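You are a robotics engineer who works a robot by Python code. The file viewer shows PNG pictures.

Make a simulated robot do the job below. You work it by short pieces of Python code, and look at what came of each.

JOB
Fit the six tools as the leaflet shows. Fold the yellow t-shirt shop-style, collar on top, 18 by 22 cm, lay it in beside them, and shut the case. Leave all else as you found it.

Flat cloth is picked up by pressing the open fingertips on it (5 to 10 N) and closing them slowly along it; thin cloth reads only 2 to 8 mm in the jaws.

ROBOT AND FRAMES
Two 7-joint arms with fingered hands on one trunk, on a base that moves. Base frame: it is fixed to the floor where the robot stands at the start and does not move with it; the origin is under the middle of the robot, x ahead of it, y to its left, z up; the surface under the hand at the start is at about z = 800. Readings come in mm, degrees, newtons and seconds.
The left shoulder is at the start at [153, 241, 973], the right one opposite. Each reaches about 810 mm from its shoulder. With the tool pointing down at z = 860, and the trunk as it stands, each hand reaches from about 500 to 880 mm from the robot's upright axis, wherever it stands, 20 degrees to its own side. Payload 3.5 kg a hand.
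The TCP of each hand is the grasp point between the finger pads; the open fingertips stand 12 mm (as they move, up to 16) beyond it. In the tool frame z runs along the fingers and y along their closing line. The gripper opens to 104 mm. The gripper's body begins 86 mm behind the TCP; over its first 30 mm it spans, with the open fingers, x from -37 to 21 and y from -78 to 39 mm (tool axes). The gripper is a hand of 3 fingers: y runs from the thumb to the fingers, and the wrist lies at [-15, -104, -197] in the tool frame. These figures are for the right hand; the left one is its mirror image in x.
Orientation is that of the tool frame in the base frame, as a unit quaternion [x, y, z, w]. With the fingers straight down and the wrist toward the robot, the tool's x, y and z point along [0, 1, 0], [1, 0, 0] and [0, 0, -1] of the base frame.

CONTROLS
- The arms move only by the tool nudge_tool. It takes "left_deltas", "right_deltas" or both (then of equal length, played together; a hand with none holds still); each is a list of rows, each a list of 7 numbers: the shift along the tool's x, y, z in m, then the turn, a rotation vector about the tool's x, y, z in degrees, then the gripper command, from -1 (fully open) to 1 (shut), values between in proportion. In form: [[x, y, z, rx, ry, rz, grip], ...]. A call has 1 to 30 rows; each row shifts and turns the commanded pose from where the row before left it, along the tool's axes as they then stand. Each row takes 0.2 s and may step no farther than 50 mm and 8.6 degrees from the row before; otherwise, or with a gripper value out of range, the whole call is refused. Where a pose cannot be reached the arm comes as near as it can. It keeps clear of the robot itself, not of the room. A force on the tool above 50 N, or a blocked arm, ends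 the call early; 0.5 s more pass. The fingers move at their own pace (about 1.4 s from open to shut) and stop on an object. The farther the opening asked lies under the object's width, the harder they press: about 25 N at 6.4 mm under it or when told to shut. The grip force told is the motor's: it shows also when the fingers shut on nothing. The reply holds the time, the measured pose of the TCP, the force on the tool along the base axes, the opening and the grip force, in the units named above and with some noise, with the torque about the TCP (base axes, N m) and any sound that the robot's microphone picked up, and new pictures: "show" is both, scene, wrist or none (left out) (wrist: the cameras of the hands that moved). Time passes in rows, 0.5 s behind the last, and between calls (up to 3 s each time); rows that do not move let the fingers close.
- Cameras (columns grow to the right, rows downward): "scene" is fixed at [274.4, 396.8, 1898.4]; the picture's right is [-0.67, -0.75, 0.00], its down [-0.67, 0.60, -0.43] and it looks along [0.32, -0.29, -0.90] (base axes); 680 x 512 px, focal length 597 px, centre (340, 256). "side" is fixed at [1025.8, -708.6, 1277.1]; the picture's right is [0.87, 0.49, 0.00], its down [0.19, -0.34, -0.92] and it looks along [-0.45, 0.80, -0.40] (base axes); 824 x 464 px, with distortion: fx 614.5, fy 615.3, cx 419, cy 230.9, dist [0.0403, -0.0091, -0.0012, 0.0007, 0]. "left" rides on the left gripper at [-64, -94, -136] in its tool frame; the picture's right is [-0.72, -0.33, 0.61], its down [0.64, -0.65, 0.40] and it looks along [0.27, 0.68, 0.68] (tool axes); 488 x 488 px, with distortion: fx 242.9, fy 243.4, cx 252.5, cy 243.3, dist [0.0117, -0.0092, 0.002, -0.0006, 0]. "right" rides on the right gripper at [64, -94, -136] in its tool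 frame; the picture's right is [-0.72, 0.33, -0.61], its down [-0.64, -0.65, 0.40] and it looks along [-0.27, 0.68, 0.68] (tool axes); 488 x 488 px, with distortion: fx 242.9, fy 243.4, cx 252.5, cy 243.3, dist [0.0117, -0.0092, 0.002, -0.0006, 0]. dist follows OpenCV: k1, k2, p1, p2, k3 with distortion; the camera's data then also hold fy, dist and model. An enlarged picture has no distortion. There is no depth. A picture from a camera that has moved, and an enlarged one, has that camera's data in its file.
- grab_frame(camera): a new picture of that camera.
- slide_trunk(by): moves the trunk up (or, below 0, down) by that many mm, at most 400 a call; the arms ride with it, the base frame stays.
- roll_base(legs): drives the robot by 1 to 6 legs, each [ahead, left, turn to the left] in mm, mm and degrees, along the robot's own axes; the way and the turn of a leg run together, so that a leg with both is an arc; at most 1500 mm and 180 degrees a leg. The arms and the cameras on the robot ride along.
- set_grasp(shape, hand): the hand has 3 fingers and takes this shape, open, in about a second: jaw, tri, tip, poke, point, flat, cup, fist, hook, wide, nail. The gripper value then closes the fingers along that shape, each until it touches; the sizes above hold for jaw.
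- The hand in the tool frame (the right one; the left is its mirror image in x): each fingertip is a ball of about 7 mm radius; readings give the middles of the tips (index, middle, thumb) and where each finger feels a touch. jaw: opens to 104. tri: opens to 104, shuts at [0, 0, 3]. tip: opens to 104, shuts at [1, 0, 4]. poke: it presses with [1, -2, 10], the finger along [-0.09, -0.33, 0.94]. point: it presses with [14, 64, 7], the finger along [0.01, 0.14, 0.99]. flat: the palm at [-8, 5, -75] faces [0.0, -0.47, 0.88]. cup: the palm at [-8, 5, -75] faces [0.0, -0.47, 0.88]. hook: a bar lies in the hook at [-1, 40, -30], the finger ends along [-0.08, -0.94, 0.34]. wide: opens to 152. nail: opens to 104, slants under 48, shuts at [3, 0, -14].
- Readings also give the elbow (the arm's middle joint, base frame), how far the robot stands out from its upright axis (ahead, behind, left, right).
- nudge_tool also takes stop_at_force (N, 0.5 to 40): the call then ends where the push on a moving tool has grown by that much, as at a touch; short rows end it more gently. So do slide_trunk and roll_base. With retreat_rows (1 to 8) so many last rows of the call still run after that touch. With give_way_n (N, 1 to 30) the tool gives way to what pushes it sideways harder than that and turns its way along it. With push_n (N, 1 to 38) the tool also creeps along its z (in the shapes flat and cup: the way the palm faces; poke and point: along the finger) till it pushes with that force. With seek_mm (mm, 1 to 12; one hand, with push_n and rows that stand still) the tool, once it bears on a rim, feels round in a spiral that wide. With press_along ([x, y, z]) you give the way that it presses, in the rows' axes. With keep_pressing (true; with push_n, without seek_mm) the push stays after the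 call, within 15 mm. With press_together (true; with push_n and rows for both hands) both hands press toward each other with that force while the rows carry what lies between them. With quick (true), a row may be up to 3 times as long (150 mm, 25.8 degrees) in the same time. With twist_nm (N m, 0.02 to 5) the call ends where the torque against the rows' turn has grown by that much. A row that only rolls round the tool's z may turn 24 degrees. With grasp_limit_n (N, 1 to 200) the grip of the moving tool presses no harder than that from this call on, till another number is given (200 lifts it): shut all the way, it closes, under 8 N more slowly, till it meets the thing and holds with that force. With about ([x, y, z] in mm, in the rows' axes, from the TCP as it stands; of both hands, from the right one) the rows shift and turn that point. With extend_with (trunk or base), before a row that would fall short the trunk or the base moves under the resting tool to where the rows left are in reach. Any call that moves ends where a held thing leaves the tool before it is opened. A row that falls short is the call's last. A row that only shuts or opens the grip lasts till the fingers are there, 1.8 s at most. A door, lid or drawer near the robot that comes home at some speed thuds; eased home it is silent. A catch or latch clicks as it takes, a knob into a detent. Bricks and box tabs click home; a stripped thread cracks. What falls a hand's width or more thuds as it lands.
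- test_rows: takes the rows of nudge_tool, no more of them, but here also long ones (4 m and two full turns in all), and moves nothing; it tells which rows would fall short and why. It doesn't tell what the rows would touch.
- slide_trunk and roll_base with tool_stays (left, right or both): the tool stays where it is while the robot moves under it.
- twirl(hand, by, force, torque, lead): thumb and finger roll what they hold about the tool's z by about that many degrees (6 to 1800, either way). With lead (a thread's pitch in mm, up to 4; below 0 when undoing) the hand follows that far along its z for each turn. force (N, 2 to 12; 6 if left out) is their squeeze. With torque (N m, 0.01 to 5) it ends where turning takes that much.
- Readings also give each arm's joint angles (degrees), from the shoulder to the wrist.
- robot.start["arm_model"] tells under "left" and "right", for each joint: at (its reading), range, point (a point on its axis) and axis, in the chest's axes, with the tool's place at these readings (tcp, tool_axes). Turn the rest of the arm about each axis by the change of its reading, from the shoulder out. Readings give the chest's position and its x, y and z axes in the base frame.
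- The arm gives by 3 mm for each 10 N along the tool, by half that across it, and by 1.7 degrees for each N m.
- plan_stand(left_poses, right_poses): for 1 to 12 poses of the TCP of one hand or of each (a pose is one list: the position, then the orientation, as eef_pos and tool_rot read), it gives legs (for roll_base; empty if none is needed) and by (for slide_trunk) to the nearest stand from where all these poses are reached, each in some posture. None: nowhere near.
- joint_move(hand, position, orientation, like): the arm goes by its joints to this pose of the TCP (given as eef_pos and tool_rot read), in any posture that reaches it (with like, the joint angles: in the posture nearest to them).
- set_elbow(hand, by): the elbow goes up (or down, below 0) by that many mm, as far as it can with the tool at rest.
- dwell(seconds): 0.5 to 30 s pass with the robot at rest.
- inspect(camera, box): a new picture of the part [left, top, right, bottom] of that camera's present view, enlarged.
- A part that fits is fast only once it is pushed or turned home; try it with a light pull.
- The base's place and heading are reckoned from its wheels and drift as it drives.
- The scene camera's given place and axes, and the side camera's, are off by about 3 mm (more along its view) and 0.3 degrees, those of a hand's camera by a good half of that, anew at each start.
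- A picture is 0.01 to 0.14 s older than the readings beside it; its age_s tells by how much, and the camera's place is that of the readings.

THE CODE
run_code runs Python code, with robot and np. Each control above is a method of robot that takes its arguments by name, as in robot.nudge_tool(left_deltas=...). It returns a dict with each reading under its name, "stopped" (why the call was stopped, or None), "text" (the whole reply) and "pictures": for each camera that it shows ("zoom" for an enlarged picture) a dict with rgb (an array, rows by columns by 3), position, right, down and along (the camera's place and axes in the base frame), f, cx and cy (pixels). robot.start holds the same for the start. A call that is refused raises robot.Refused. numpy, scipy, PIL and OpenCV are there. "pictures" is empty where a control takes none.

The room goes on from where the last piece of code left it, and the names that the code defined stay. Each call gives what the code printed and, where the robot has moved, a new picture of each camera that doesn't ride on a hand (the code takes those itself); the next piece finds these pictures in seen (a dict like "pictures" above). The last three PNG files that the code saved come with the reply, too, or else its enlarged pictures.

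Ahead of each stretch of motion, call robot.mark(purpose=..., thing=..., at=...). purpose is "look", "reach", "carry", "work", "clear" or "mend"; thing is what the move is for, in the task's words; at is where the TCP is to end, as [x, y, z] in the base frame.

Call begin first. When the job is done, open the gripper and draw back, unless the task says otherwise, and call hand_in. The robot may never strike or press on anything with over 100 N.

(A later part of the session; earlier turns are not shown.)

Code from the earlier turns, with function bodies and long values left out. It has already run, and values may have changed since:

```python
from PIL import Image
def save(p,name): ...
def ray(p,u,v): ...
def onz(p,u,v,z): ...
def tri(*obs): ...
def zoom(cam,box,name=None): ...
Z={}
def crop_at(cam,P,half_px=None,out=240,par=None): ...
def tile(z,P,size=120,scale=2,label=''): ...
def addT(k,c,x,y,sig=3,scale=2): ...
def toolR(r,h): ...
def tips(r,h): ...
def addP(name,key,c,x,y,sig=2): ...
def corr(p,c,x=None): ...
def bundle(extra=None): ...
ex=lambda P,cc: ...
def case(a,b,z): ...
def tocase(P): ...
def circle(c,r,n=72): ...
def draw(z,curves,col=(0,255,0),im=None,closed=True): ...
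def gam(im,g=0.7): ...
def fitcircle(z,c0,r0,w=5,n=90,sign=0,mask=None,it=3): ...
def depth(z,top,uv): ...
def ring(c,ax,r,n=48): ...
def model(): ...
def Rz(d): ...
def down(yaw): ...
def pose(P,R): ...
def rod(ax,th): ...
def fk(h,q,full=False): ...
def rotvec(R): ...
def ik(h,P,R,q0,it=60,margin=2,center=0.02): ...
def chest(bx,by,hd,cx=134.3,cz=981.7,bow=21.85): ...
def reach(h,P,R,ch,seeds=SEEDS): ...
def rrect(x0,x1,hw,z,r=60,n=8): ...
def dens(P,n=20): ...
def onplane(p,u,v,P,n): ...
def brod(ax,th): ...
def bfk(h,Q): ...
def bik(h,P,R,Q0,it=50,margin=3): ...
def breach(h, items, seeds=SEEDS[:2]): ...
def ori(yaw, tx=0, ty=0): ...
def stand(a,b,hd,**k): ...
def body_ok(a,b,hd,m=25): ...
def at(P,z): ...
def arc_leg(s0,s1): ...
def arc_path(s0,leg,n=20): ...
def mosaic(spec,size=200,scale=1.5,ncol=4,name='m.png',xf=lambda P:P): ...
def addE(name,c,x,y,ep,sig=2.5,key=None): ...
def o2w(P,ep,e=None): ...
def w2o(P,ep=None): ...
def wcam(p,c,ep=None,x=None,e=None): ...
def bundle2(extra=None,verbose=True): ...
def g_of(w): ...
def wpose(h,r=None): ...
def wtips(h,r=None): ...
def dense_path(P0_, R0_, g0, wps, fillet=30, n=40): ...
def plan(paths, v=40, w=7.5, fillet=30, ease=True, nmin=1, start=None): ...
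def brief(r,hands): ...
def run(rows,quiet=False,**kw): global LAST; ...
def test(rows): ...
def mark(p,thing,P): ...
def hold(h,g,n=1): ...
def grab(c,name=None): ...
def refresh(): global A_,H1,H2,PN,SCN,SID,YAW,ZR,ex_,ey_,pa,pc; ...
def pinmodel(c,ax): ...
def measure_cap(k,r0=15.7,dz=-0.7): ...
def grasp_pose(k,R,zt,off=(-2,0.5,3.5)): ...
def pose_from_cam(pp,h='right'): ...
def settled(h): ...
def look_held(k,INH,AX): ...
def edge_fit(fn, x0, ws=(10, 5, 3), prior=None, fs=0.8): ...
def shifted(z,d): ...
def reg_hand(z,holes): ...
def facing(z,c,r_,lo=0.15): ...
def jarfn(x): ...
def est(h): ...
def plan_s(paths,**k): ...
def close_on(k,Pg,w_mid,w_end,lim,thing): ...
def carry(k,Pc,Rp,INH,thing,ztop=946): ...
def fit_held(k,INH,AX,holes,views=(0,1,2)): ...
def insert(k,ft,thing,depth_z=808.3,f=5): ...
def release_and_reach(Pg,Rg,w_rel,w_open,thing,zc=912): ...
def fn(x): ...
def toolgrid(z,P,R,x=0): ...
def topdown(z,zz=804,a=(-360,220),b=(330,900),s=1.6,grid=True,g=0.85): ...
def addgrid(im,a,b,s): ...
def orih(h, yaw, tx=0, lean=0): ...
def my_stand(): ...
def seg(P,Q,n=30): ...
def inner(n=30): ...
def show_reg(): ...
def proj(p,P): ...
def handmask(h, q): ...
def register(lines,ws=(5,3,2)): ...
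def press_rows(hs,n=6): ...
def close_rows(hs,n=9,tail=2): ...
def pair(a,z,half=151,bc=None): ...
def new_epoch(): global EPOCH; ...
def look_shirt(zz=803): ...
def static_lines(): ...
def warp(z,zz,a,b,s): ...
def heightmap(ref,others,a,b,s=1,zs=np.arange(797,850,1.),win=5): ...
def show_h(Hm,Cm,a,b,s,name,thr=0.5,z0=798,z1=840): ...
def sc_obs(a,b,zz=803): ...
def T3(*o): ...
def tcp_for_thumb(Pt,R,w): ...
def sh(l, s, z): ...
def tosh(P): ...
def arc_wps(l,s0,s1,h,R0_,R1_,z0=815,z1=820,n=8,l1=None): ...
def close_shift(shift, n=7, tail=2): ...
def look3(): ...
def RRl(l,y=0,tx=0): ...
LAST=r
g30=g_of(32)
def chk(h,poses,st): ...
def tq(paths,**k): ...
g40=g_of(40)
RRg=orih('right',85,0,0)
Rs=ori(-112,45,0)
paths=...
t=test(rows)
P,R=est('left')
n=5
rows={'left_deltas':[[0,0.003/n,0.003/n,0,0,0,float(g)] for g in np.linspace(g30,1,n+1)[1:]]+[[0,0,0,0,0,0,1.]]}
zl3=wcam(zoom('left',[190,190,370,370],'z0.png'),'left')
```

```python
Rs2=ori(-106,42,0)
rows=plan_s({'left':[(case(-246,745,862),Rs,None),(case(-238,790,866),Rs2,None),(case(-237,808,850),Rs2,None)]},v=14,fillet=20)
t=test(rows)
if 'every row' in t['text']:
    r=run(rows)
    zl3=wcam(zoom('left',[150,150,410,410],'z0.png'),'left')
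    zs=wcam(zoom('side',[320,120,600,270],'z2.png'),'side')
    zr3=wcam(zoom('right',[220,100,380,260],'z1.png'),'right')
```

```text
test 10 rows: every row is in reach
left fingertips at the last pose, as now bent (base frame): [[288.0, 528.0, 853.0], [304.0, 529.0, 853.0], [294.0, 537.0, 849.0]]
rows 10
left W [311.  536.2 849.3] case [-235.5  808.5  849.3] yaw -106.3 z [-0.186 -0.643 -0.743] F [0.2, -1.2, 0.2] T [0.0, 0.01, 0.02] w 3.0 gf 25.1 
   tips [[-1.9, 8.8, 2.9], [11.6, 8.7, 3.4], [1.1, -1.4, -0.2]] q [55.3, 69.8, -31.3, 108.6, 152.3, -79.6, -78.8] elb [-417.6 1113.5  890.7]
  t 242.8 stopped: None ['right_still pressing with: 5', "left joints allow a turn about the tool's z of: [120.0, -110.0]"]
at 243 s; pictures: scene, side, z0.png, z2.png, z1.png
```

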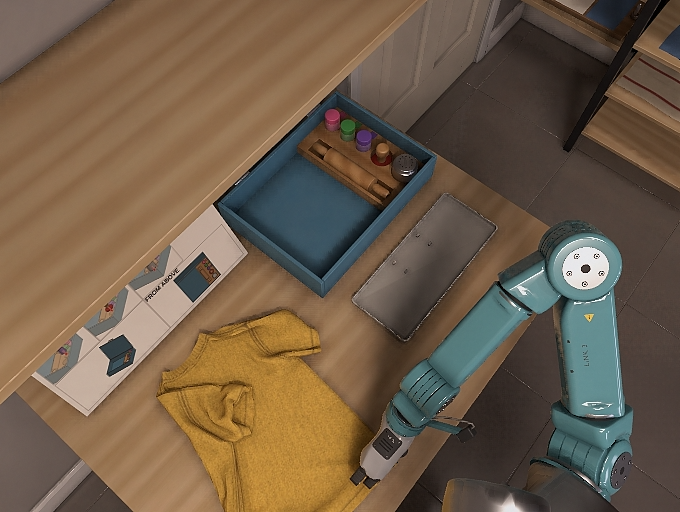

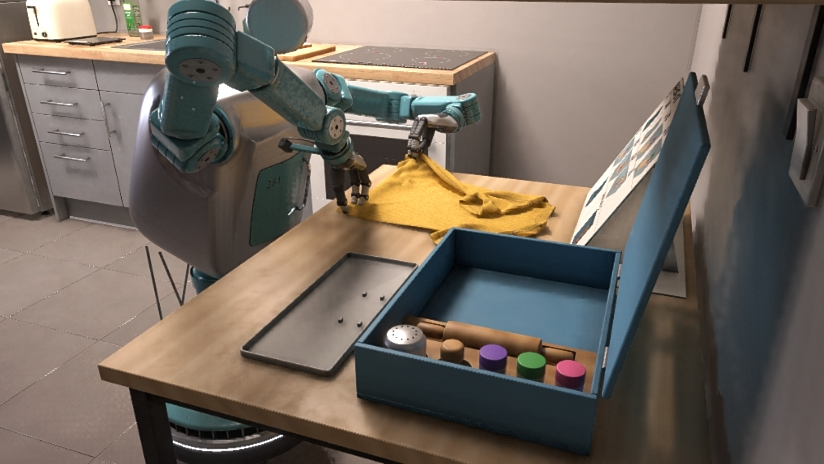

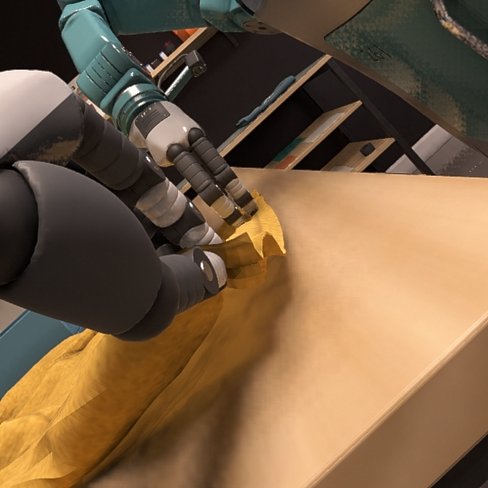

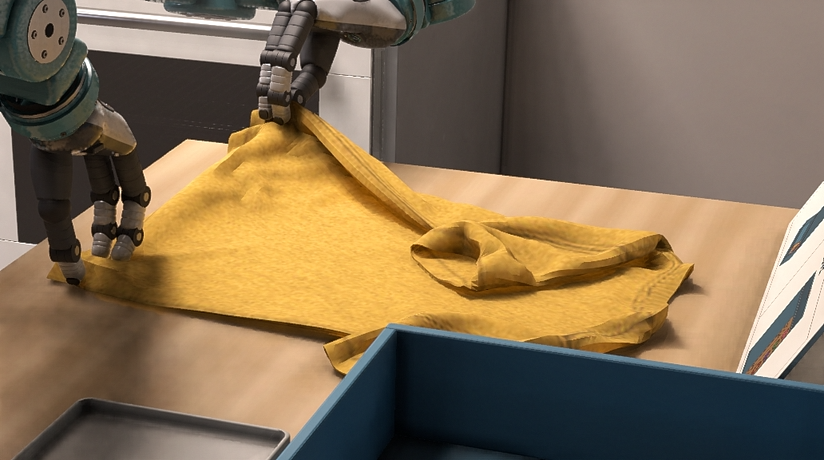

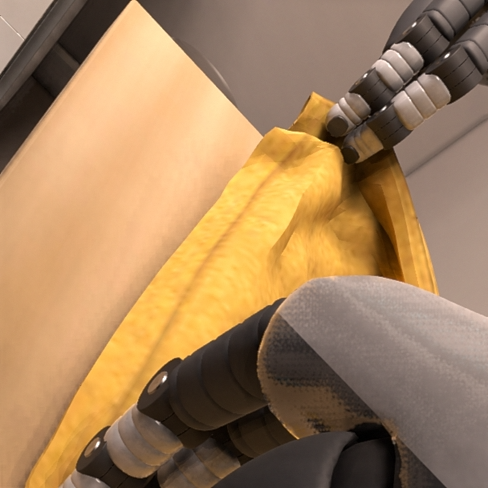

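```python
rows=plan_s({'left':[(case(-243,801,838),ori(-102,18,0),None),(case(-249,778,855),ori(-99,-8,0),None),(case(-253,755,870),ori(-97,-22,0),None)]},v=11,fillet=10)
t=test(rows)
if 'every row' in t['text']:
    mark('work','yellow t-shirt, left side fold',case(-258,680,824))
    r=run(rows)
    zl3=wcam(zoom('left',[150,150,410,410],'z0.png'),'left')
    zs=wcam(zoom('side',[320,120,600,270],'z2.png'),'side')
    zr3=wcam(zoom('right',[220,100,380,260],'z1.png'),'right')
```

```text
test 11 rows: every row is in reach
left fingertips at the last pose, as now bent (base frame): [[285.0, 474.0, 864.0], [299.0, 476.0, 864.0], [287.0, 483.0, 870.0]]
rows 11
left W [301.6 480.8 870.5] case [-253.3  755.2  870.5] yaw -96.7 z [ 0.044  0.37  -0.928] F [-1.1, -0.6, -0.1] T [-0.02, -0.01, 0.02] w 3.4 gf 25.2 
   tips [[-1.9, 10.0, 4.2], [11.6, 8.7, 3.4], [1.0, -0.1, 0.1]] q [105.0, 43.0, -55.9, 129.3, 107.9, -100.9, -7.5] elb [-267.4 1019.9  963.8]
  t 245.9 stopped: None ['right_still pressing with: 5', "left joints allow a turn about the tool's z of: [170.0, -40.0]"]
at 246 s; pictures: scene, side, z0.png, z2.png, z1.png
```

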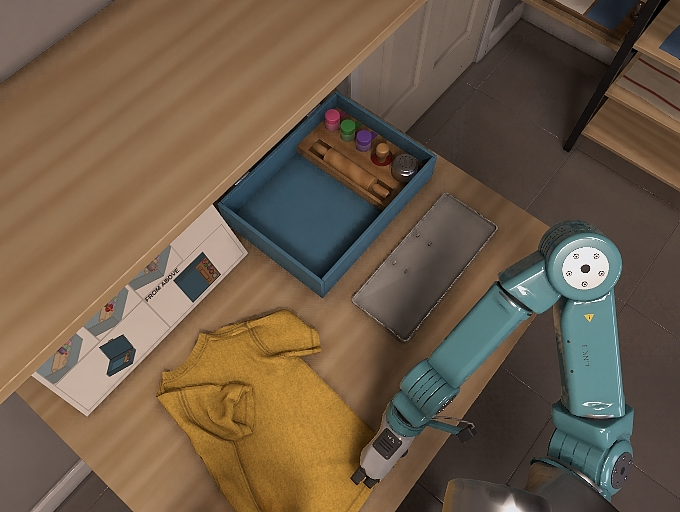

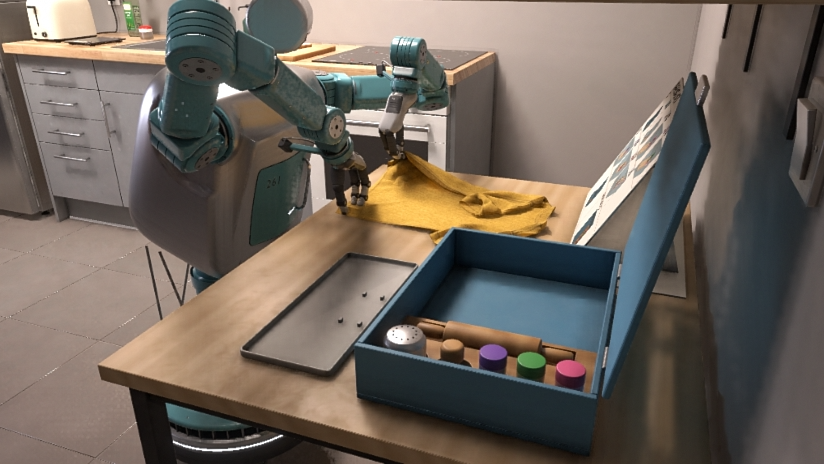

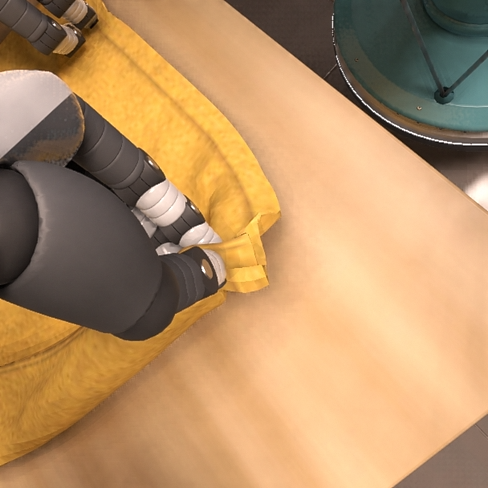

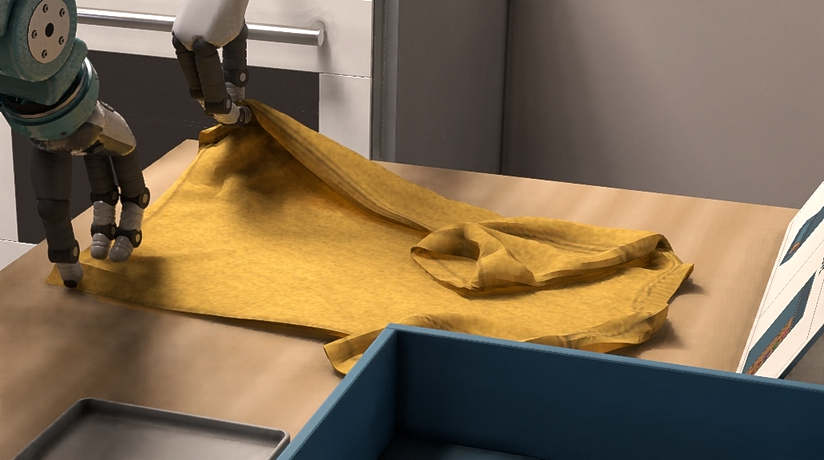

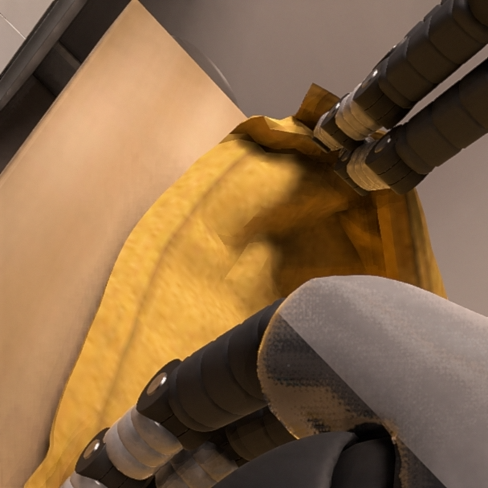

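```python
def curve3(c1,e1,c2,e2):
    e2=np.array(e2,float); e2d=np.vstack([np.linspace(e2[i],e2[i+1],10) for i in range(len(e2)-1)])
    for p in e1:
        best=min(((T3((c1,*p),(c2,*q)),q) for q in e2d),key=lambda x:sum(x[0][1]))
        print(p,best[0][0],best[0][1],best[1].round())
curve3(zl3,[(120,20),(160,55),(200,90),(235,130),(260,170),(275,195),(281,213),(262,237),(265,262),(269,286)],zr3,[(25,488),(52,430),(65,385),(90,320),(110,270),(135,228),(175,185),(215,147),(232,132),(252,117),(293,118),(312,83)])
```

```text
(120, 20) [-291.2  583.5  804.8] [0.0, 0.0] [ 53. 425.]
(160, 55) [-297.9  670.2  862.9] [0.0, 0.0] [234. 130.]
(200, 90) [-294.   662.   803.7] [0.0, 0.0] [113. 265.]
(235, 130) [-291.2  694.   801.1] [0.1, 0.1] [135. 228.]
(260, 170) [-286.   722.7  807.6] [0.0, 0.0] [171. 190.]
(275, 195) [-274.5  721.8  750.6] [0.0, 0.0] [103. 287.]
(281, 213) [-280.5  749.5  822.3] [0.0, 0.0] [217. 145.]
(262, 237) [-221.1  705.   622.9] [0.1, 0.1] [ 28. 482.]
(265, 262) [-268.9  767.4  860.2] [0.0, 0.0] [312.  83.]
(269, 286) [-260.4  772.7  844.5] [1.3, 1.3] [293. 118.]
at 246 s; pictures: none, as the robot has not moved
```

```python
Re=ori(-95,-25,0)
rows=plan_s({'left':[(case(-257,726,868),ori(-96,-25,0),None),(case(-260,698,852),Re,None),(case(-262,679,830),Re,None)]},v=11,fillet=12)
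t=test(rows)
if 'every row' in t['text']:
    r=run(rows)
    zl3=wcam(zoom('left',[150,150,410,410],'z0.png'),'left')
    zs=wcam(zoom('side',[320,120,600,270],'z2.png'),'side')
    Image.fromarray(topdown(wcam(grab('left'),'left'),808,a=(-330,-60),b=(560,830),s=3)).save('z1.png')
```

```text
test 10 rows: every row is in reach
left fingertips at the last pose, as now bent (base frame): [[289.0, 398.0, 821.0], [302.0, 400.0, 823.0], [291.0, 405.0, 829.0]]
rows 10
left W [305.4 405.  830.4] case [-261.3  679.8  830.4] yaw -95.3 z [ 0.036  0.424 -0.905] F [0.3, -0.7, 0.5] T [-0.02, 0.01, 0.02] w 3.4 gf 24.5 
   tips [[-1.9, 10.0, 4.2], [11.6, 8.7, 3.4], [1.0, -0.1, 0.1]] q [107.9, 28.4, -69.2, 127.1, 98.3, -95.2, 4.3] elb [-225.8  953.6  968.9]
  t 248.4 stopped: None ['right_still pressing with: 5', "left joints allow a turn about the tool's z of: [130.0, -160.0]"]
at 248 s; pictures: scene, side, z0.png, z2.png, z1.png
```

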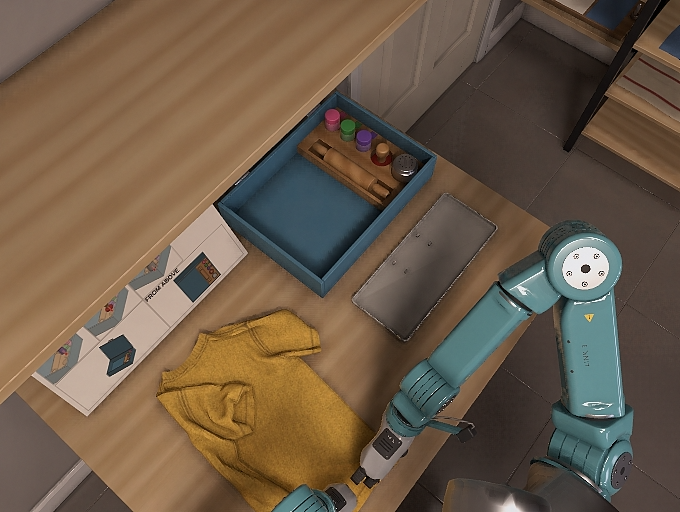

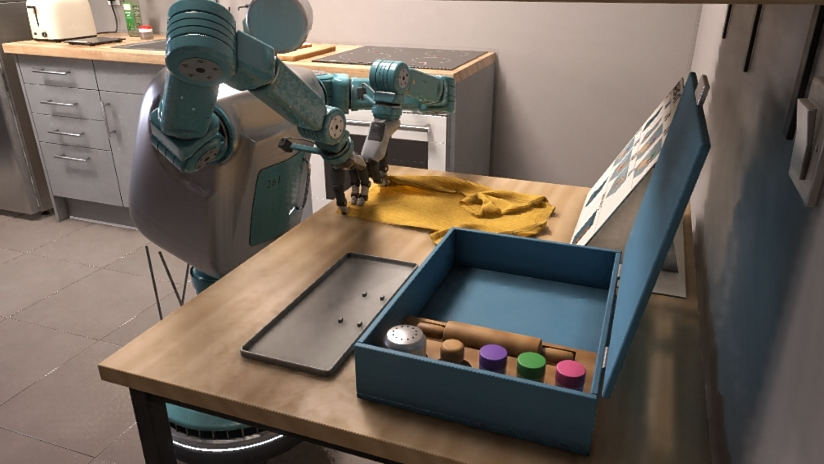

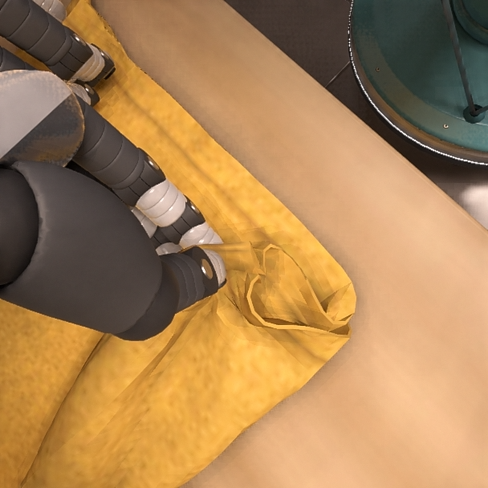

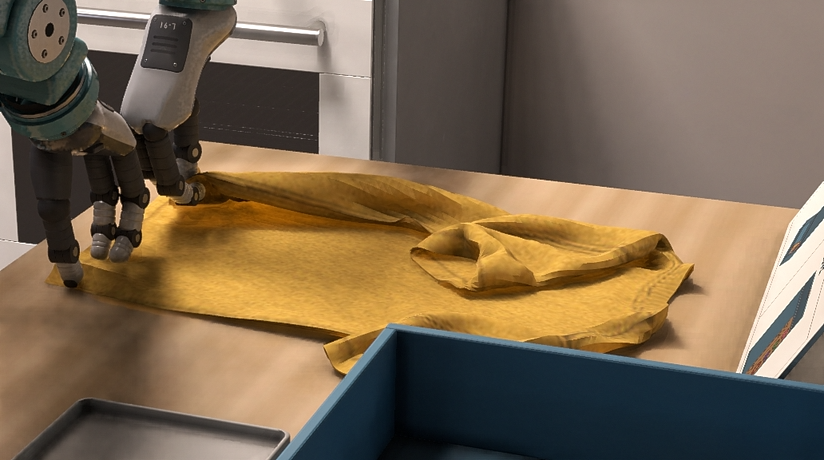

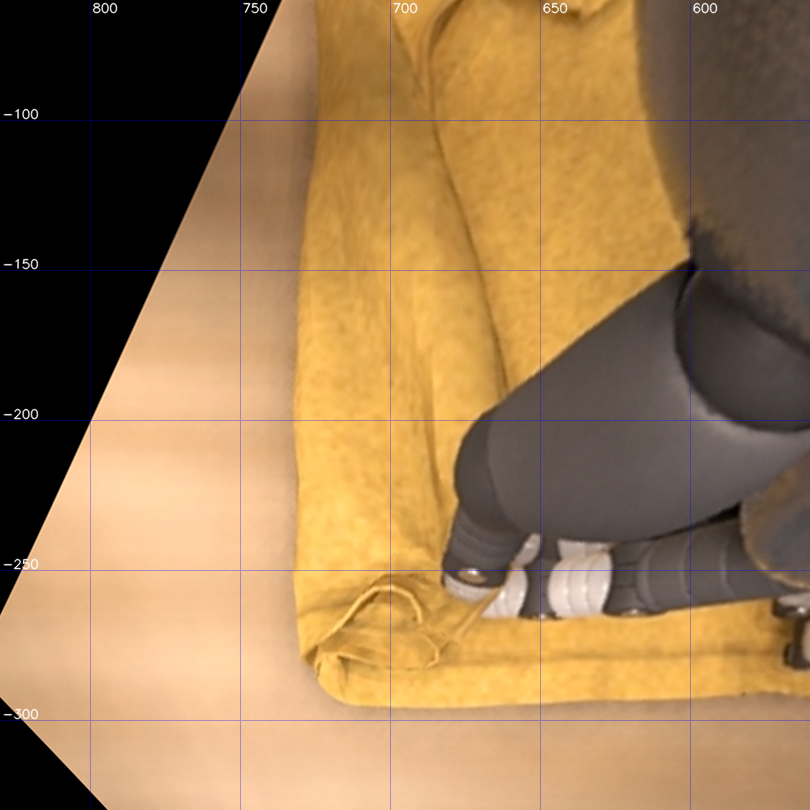

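```python
Z['sc']=wcam(zoom('scene',[140,295,330,465]),'scene'); Image.fromarray(topdown(Z['sc'],810,a=(-130,160),b=(400,750),s=2.8)).save('z2.png')
zs=wcam(zoom('side',[425,180,565,258],'z1.png'),'side')
save(Z['sc'],'z0.png')
```

```text
at 248 s; pictures: z2.png, z1.png, z0.png
```

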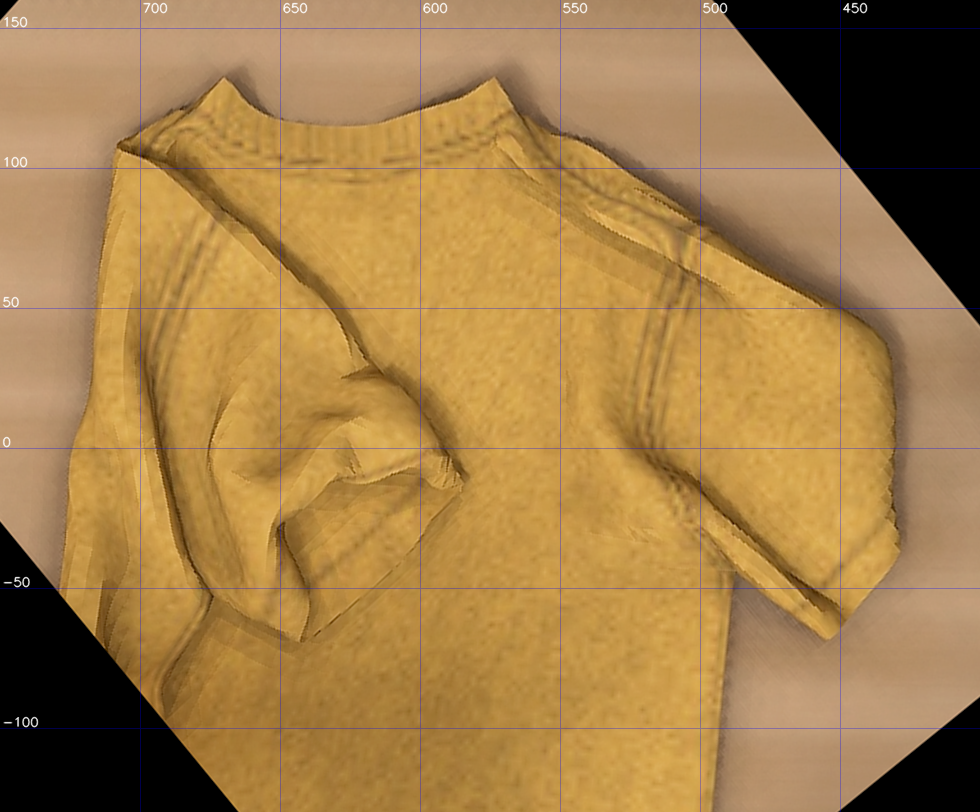

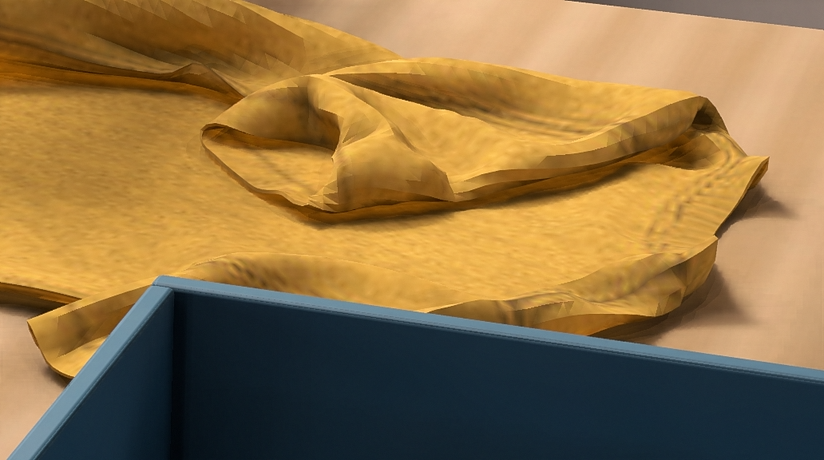

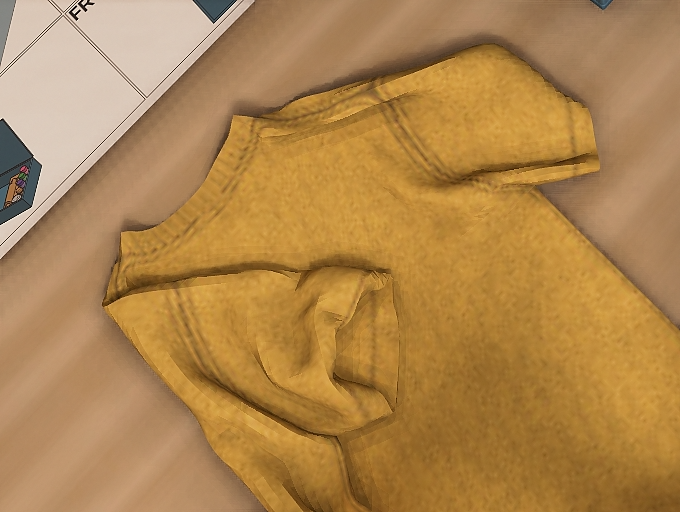

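```python
Re2=ori(-93,-16,0)
rows=plan_s({'left':[(case(-265,664,825),Re2,None)]},v=8)
r=run(rows,quiet=True)
n=4
mark('clear','yellow t-shirt, left hem corner',case(-240,665,880))
r=run({'left_deltas':[[0,-0.004/n,-0.003/n,0,0,0,float(g)] for g in np.linspace(1,g_of(22),n+1)[1:]]},quiet=True)
RLs=orih('left',-90,0,15)
rows=plan_s({'left':[(case(-262,660,856),Re2,g_of(24)),(case(-180,640,900),orih('left',-92,-5,5),g_of(32)),(case(-20,480,895),RLs,g40),(case(12,449,852),RLs,g40)]},v=36,fillet=35)
t=test(rows)
if 'every row' in t['text']:
    mark('reach','yellow t-shirt, right sleeve',case(14,448,813))
    r=run(rows)
    zl4=wcam(zoom('left',[170,190,370,390],'z0.png'),'left')
    zs=wcam(zoom('side',[320,120,600,270],'z1.png'),'side')
    Z['sc2']=wcam(zoom('scene',[95,272,415,512]),'scene'); Image.fromarray(topdown(Z['sc2'],806)).save('z2.png')
```

```text
test 13 rows: every row is in reach
left fingertips at the last pose, as now bent (base frame): [[595.0, 204.0, 847.0], [611.0, 207.0, 851.0], [595.0, 241.0, 849.0]]
rows 13
left W [611.5 218.3 852.3] case [ 12.6 448.3 852.3] yaw -90.1 z [ 0.257 -0.003 -0.967] F [0.1, 1.0, 0.4] T [-0.03, -0.01, -0.01] w 39.4 gf 0.0 
   tips [[-6.4, 27.0, 3.4], [11.0, 26.4, 3.5], [-0.1, -27.7, 2.7]] q [114.9, -10.6, -76.4, 41.1, 96.3, -63.7, -45.5] elb [-214.8  751.5  996.9]
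  t 253.7 stopped: None ['right_still pressing with: 5', "left joints allow a turn about the tool's z of: [10.0, -110.0]"]
at 254 s; pictures: scene, side, z0.png, z1.png, z2.png
```

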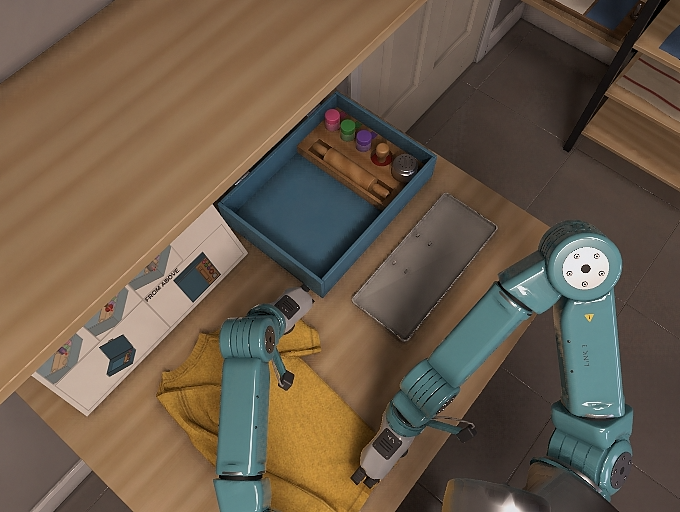

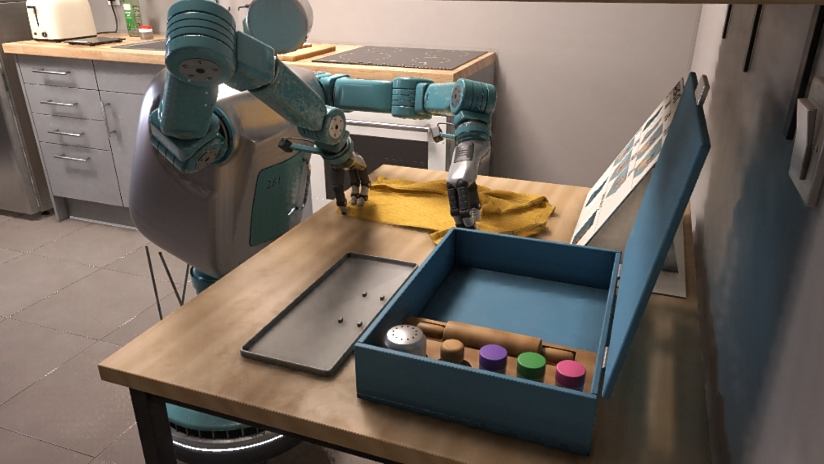

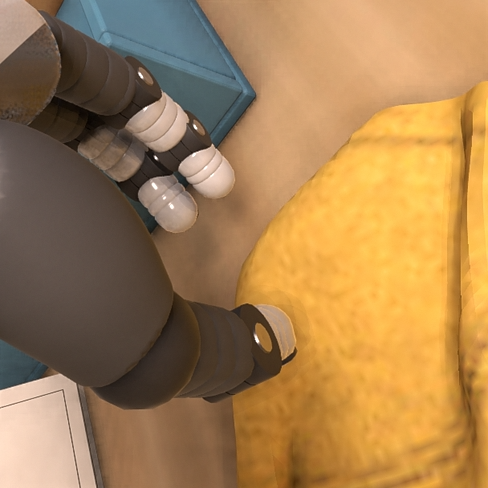

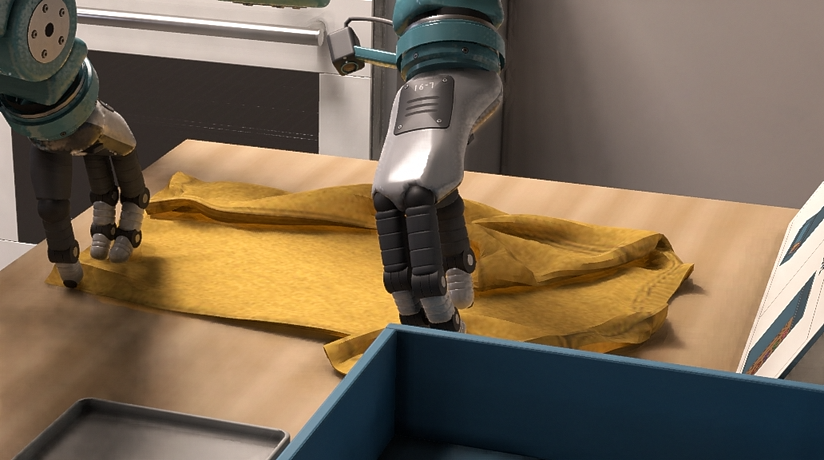

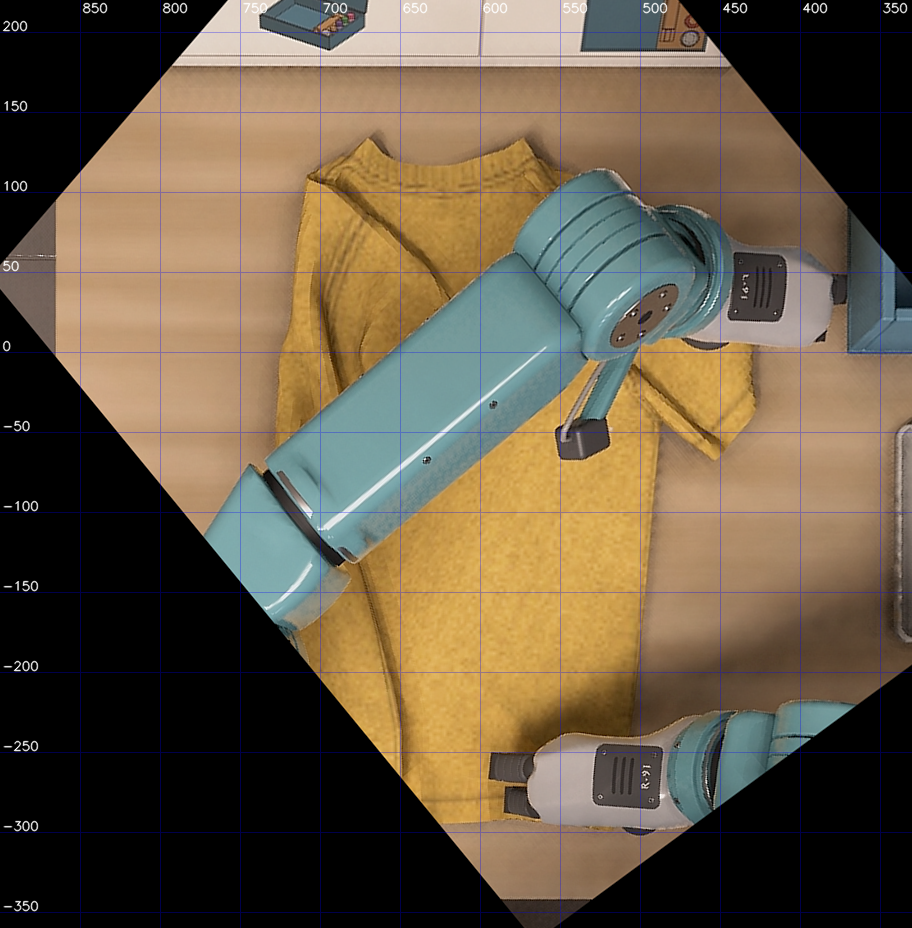

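```python
Image.fromarray(topdown(zl4,812,a=(-80,100),b=(380,560),s=4.5)).save('z2.png')
print(np.array([tocase(p) for p in wtips('left')]))
print(T3((zl4,373,117),(Z['sc'],586,104)), T3((zl4,483,82),(Z['sc'],598,171)))
```

```text
[[  7.2 421.3 847.4]
 [ 24.1 421.8 851.8]
 [ 13.3 476.  849.6]]
(array([-34.9, 427.8, 812.2]), [0.3, 0.3]) (array([-69.8, 458.8, 828.3]), [2.7, 2.7])
at 254 s; pictures: z2.png
```

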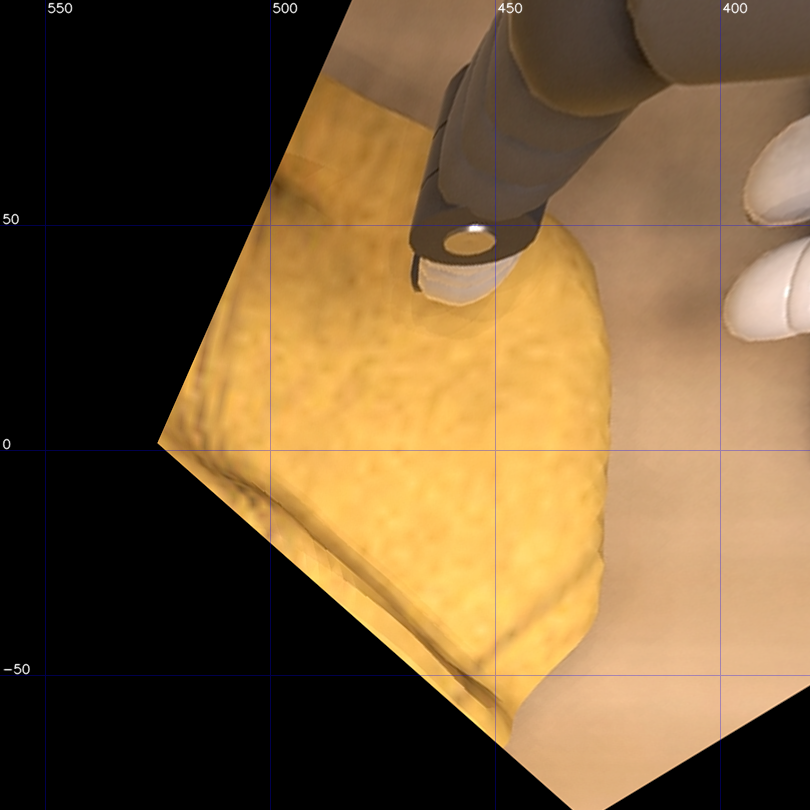

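```python
rows=plan_s({'left':[(case(12,445,835),RLs,g40),(case(12,445,821),RLs,g40)]},v=14,fillet=8)
r=run(rows,quiet=True)
r=run(press_rows(['left'],6),push_n=7)
r=run(close_shift({'left':-10},n=7),push_n=7)
zl4=wcam(zoom('left',[150,170,370,390],'z0.png'),'left')
```

```text
rows 6
left W [613.5 215.5 815.1] case [ 14.1 445.2 815.1] yaw -90.3 z [ 0.262 -0.006 -0.965] F [-2.2, 1.5, 5.5] T [-0.19, 0.03, -0.05] w 39.2 gf 0.0 
   tips [[-5.2, 26.1, 3.6], [10.4, 27.2, 4.2], [-0.1, -27.7, 2.7]] q [112.2, -10.5, -81.5, 41.6, 98.4, -58.4, -46.8] elb [-213.4  750.9  984.4]
  t 256.5 stopped: None ['left_mean force: [-0.68, 0.24, 3.49]', 'left_touch: [[-9.3, 27.6, 11.5], -, -]', 'right_mean force: [0.39, 0.79, 4.58]', 'right_still pressing with: 5', "left joints allow a turn about the tool's z of: [10.0, -100.0]"]
rows 9
left W [614.2 225.2 814.8] case [ 16.3 454.7 814.8] yaw -90.1 z [ 0.268 -0.01  -0.964] F [3.6, -1.6, 11.0] T [-0.13, 0.06, 0.04] w 6.9 gf 25.4 
   tips [[-11.5, 9.5, 3.6], [11.0, 5.6, 1.6], [-3.3, -2.9, 0.2]] q [112.0, -8.2, -81.4, 44.5, 97.7, -58.2, -45.7] elb [-211.1  760.9  982.6]
  t 258.9 stopped: None ['left_mean force: [3.26, -2.34, 10.5]', 'left_touch: [[-16.7, 8.6, 11.4], -, -]', 'right_mean force: [0.4, 0.64, 4.98]', 'right_still pressing with: 5', "left joints allow a turn about the tool's z of: [10.0, -110.0]"]
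at 259 s; pictures: scene, side, z0.png
```

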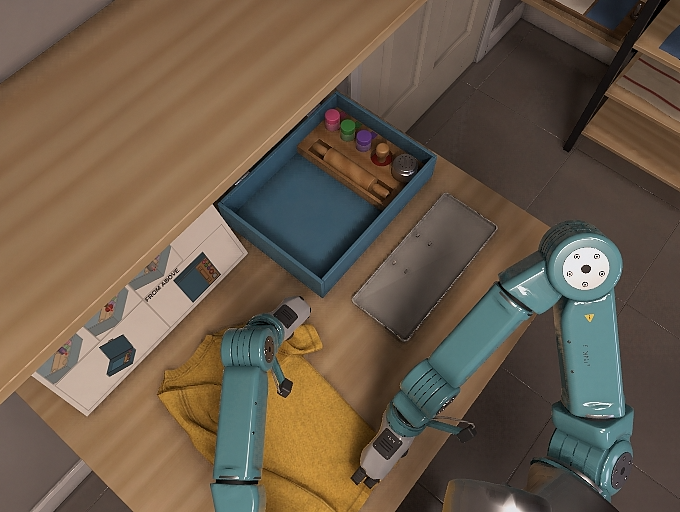

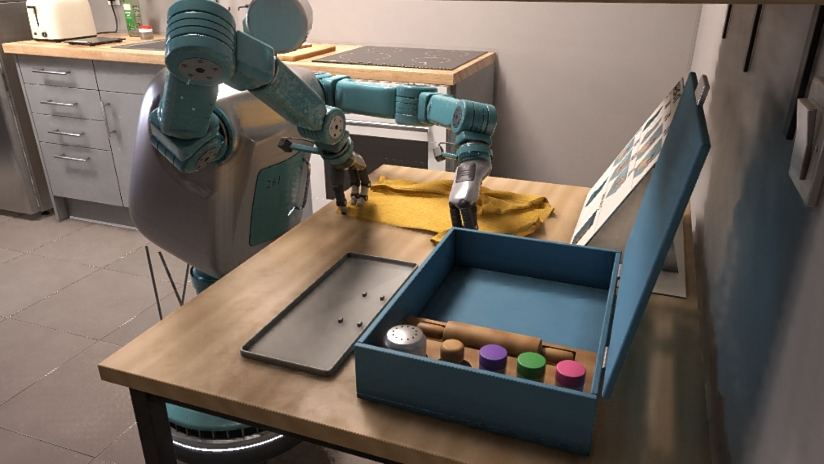

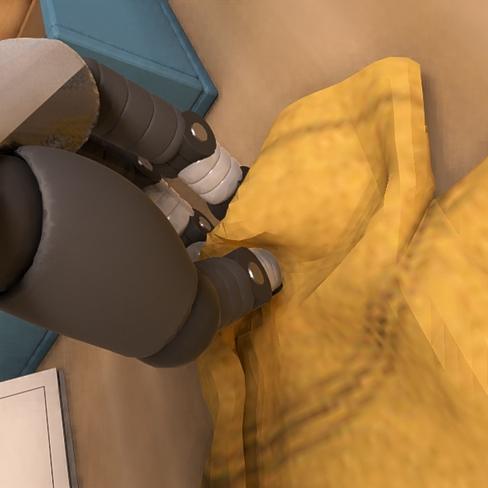

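```python
rows=plan_s({'left':[(case(16,462,845),orih('left',-90,5,15),None),(case(16,492,873),orih('left',-90,14,15),None),(case(16,532,884),orih('left',-90,24,15),None),(case(16,565,874),orih('left',-90,30,15),None)]},v=15,fillet=15)
t=test(rows)
if 'every row' in t['text']:
    mark('work','yellow t-shirt, right side fold',case(16,605,826))
    r=run(rows)
    zl4=wcam(grab('left','z0.png'),'left')
    zs=wcam(zoom('side',[320,120,600,270],'z1.png'),'side')
    Z['sc2']=wcam(zoom('scene',[95,272,415,512]),'scene'); Image.fromarray(topdown(Z['sc2'],806)).save('z2.png')
```

```text
test 12 rows: every row is in reach
left fingertips at the last pose, as now bent (base frame): [[573.0, 325.0, 868.0], [592.0, 336.0, 873.0], [577.0, 339.0, 866.0]]
rows 12
left W [596.1 335.1 869. ] case [ 15.3 566.1 869. ] yaw -89.7 z [ 0.255 -0.478 -0.841] F [-0.2, -0.5, 0.3] T [-0.03, -0.01, -0.04] w 5.0 gf 10.8 
   tips [[-5.2, 11.5, 3.4], [10.4, 4.8, 2.1], [-3.3, -2.9, 0.2]] q [98.3, 24.1, -65.3, 76.3, 111.9, -47.2, -54.5] elb [-224.5  932.4  920.3]
  t 261.7 stopped: None ['right_still pressing with: 5', "left joints allow a turn about the tool's z of: [60.0, -20.0]"]
at 262 s; pictures: scene, side, z0.png, z1.png, z2.png
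```

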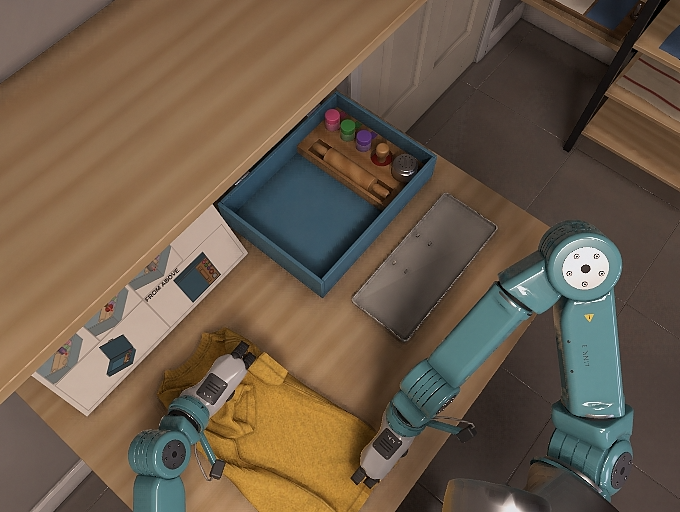

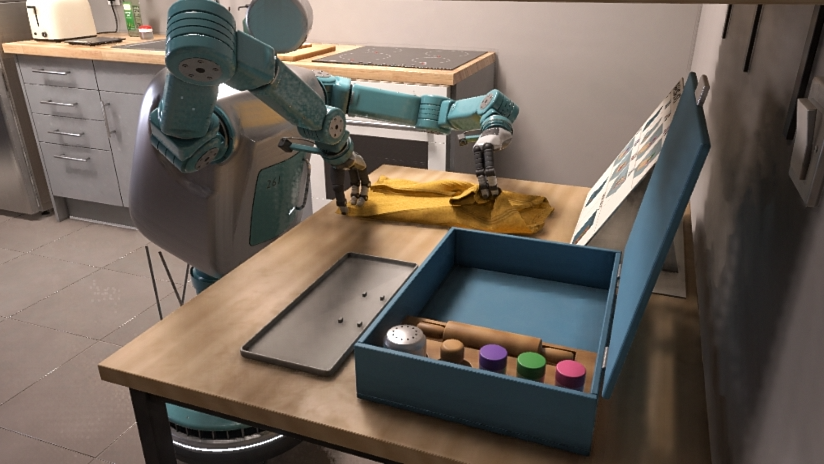

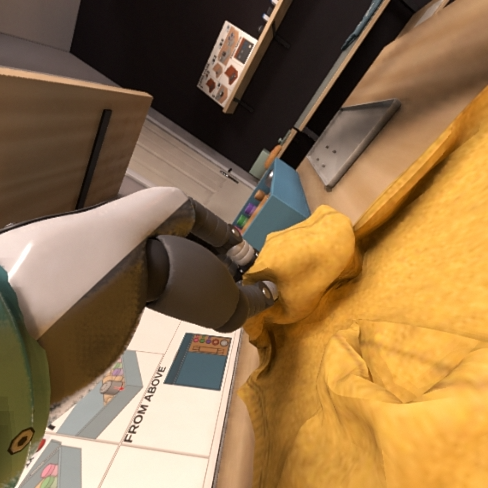

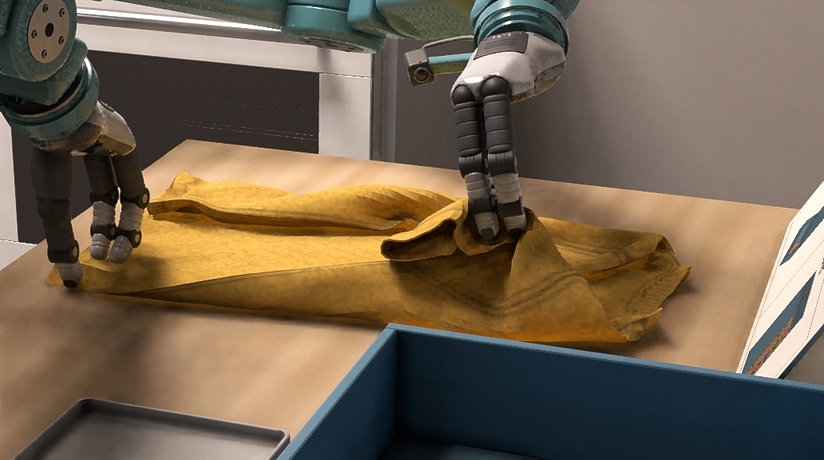

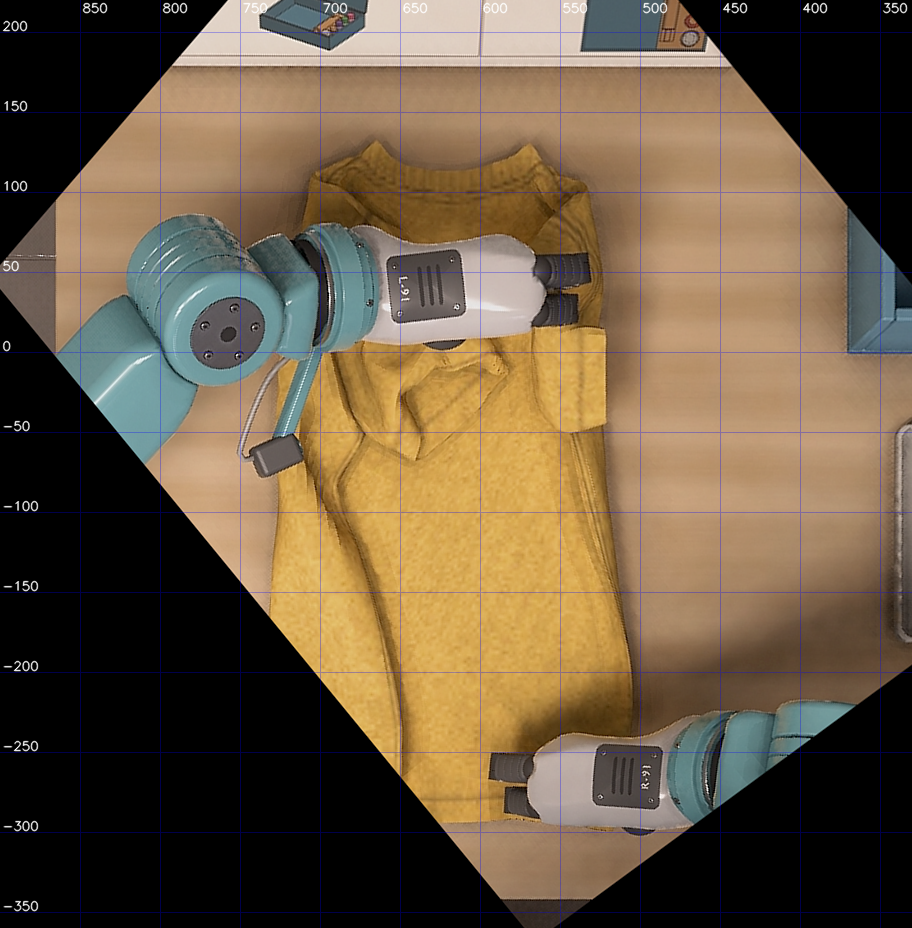

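```python
zs2=wcam(zoom('side',[335,190,465,240],'z1.png'),'side')
zc2=wcam(zoom('scene',[270,355,390,445],'z2.png'),'scene')
zr4=wcam(zoom('right',[220,300,470,488],'z0.png'),'right')
print(LAST['left_gripper_force'],LAST['left_width'])
```

```text
10.8 5.0
at 262 s; pictures: z1.png, z2.png, z0.png
```

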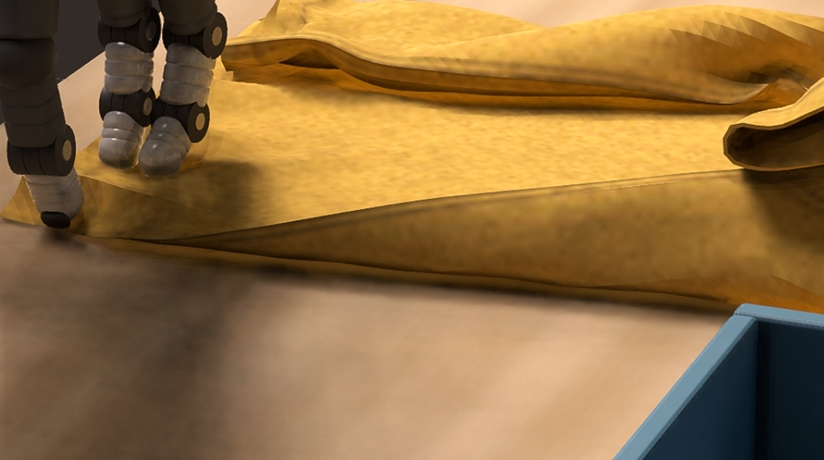

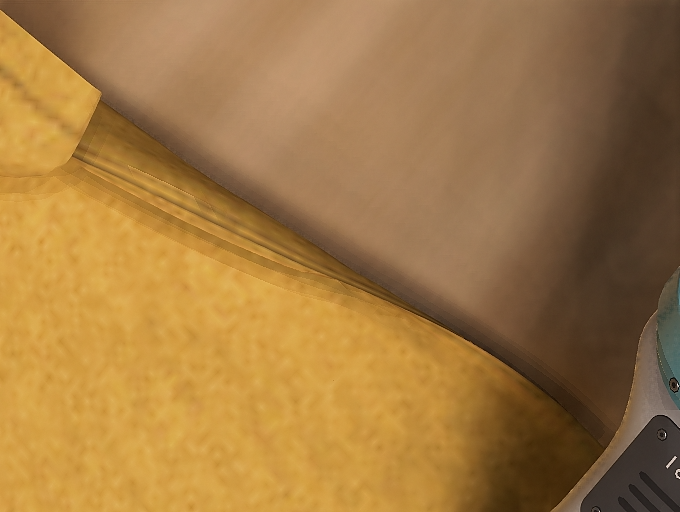

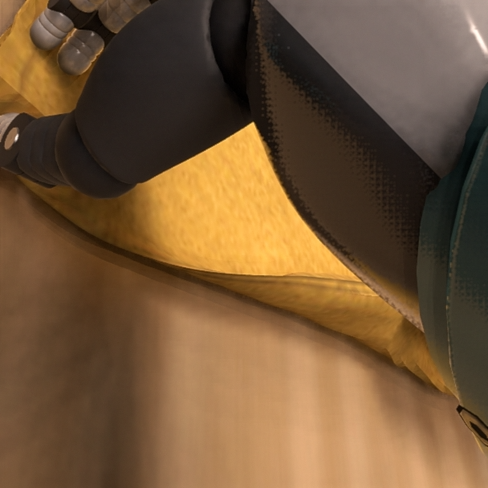

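```python
curve3(zs2,[(150,239),(230,232),(300,220),(380,205),(460,195),(560,187),(700,174)],zc2,[(60,150),(130,182),(200,220),(270,255),(330,275),(400,306),(460,336),(520,372),(570,412),(605,447)])
curve3(zs2,[(150,239),(230,232),(300,220),(380,205),(460,195),(560,187),(700,174)],zr4,[(20,180),(60,212),(100,238),(140,256),(190,269),(240,275),(300,276),(360,282)])
```

```text
(150, 239) [-240.4  505.9  805.3] [0.3, 0.3] [605. 447.]
(230, 232) [-211.1  505.5  812. ] [0.4, 0.4] [531. 381.]
(300, 220) [-188.3  509.3  817.8] [0.6, 0.6] [467. 340.]
(380, 205) [-163.8  516.   823.8] [0.6, 0.6] [392. 303.]
(460, 195) [-140.9  523.5  827.5] [0.3, 0.3] [323. 273.]
(560, 187) [-111.4  533.5  830.5] [0.5, 0.5] [231. 236.]
(700, 174) [-69.  543.9 836.7] [0.6, 0.6] [107. 171.]
(150, 239) [-237.3  499.9  807.8] [0.2, 0.2] [ 82. 226.]
(230, 232) [-208.9  499.6  814.5] [0.1, 0.1] [151. 259.]
(300, 220) [-186.1  503.3  820.7] [0.3, 0.3] [207. 271.]
(380, 205) [-161.8  510.3  826.6] [0.4, 0.4] [260. 275.]
(460, 195) [-138.4  518.3  829.9] [0.1, 0.1] [300. 276.]
(560, 187) [-108.2  526.6  833.8] [0.3, 0.3] [347. 281.]
(700, 174) [-70.6 541.3 829.9] [7.7, 7.7] [360. 282.]
at 262 s; pictures: none, as the robot has not moved
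```

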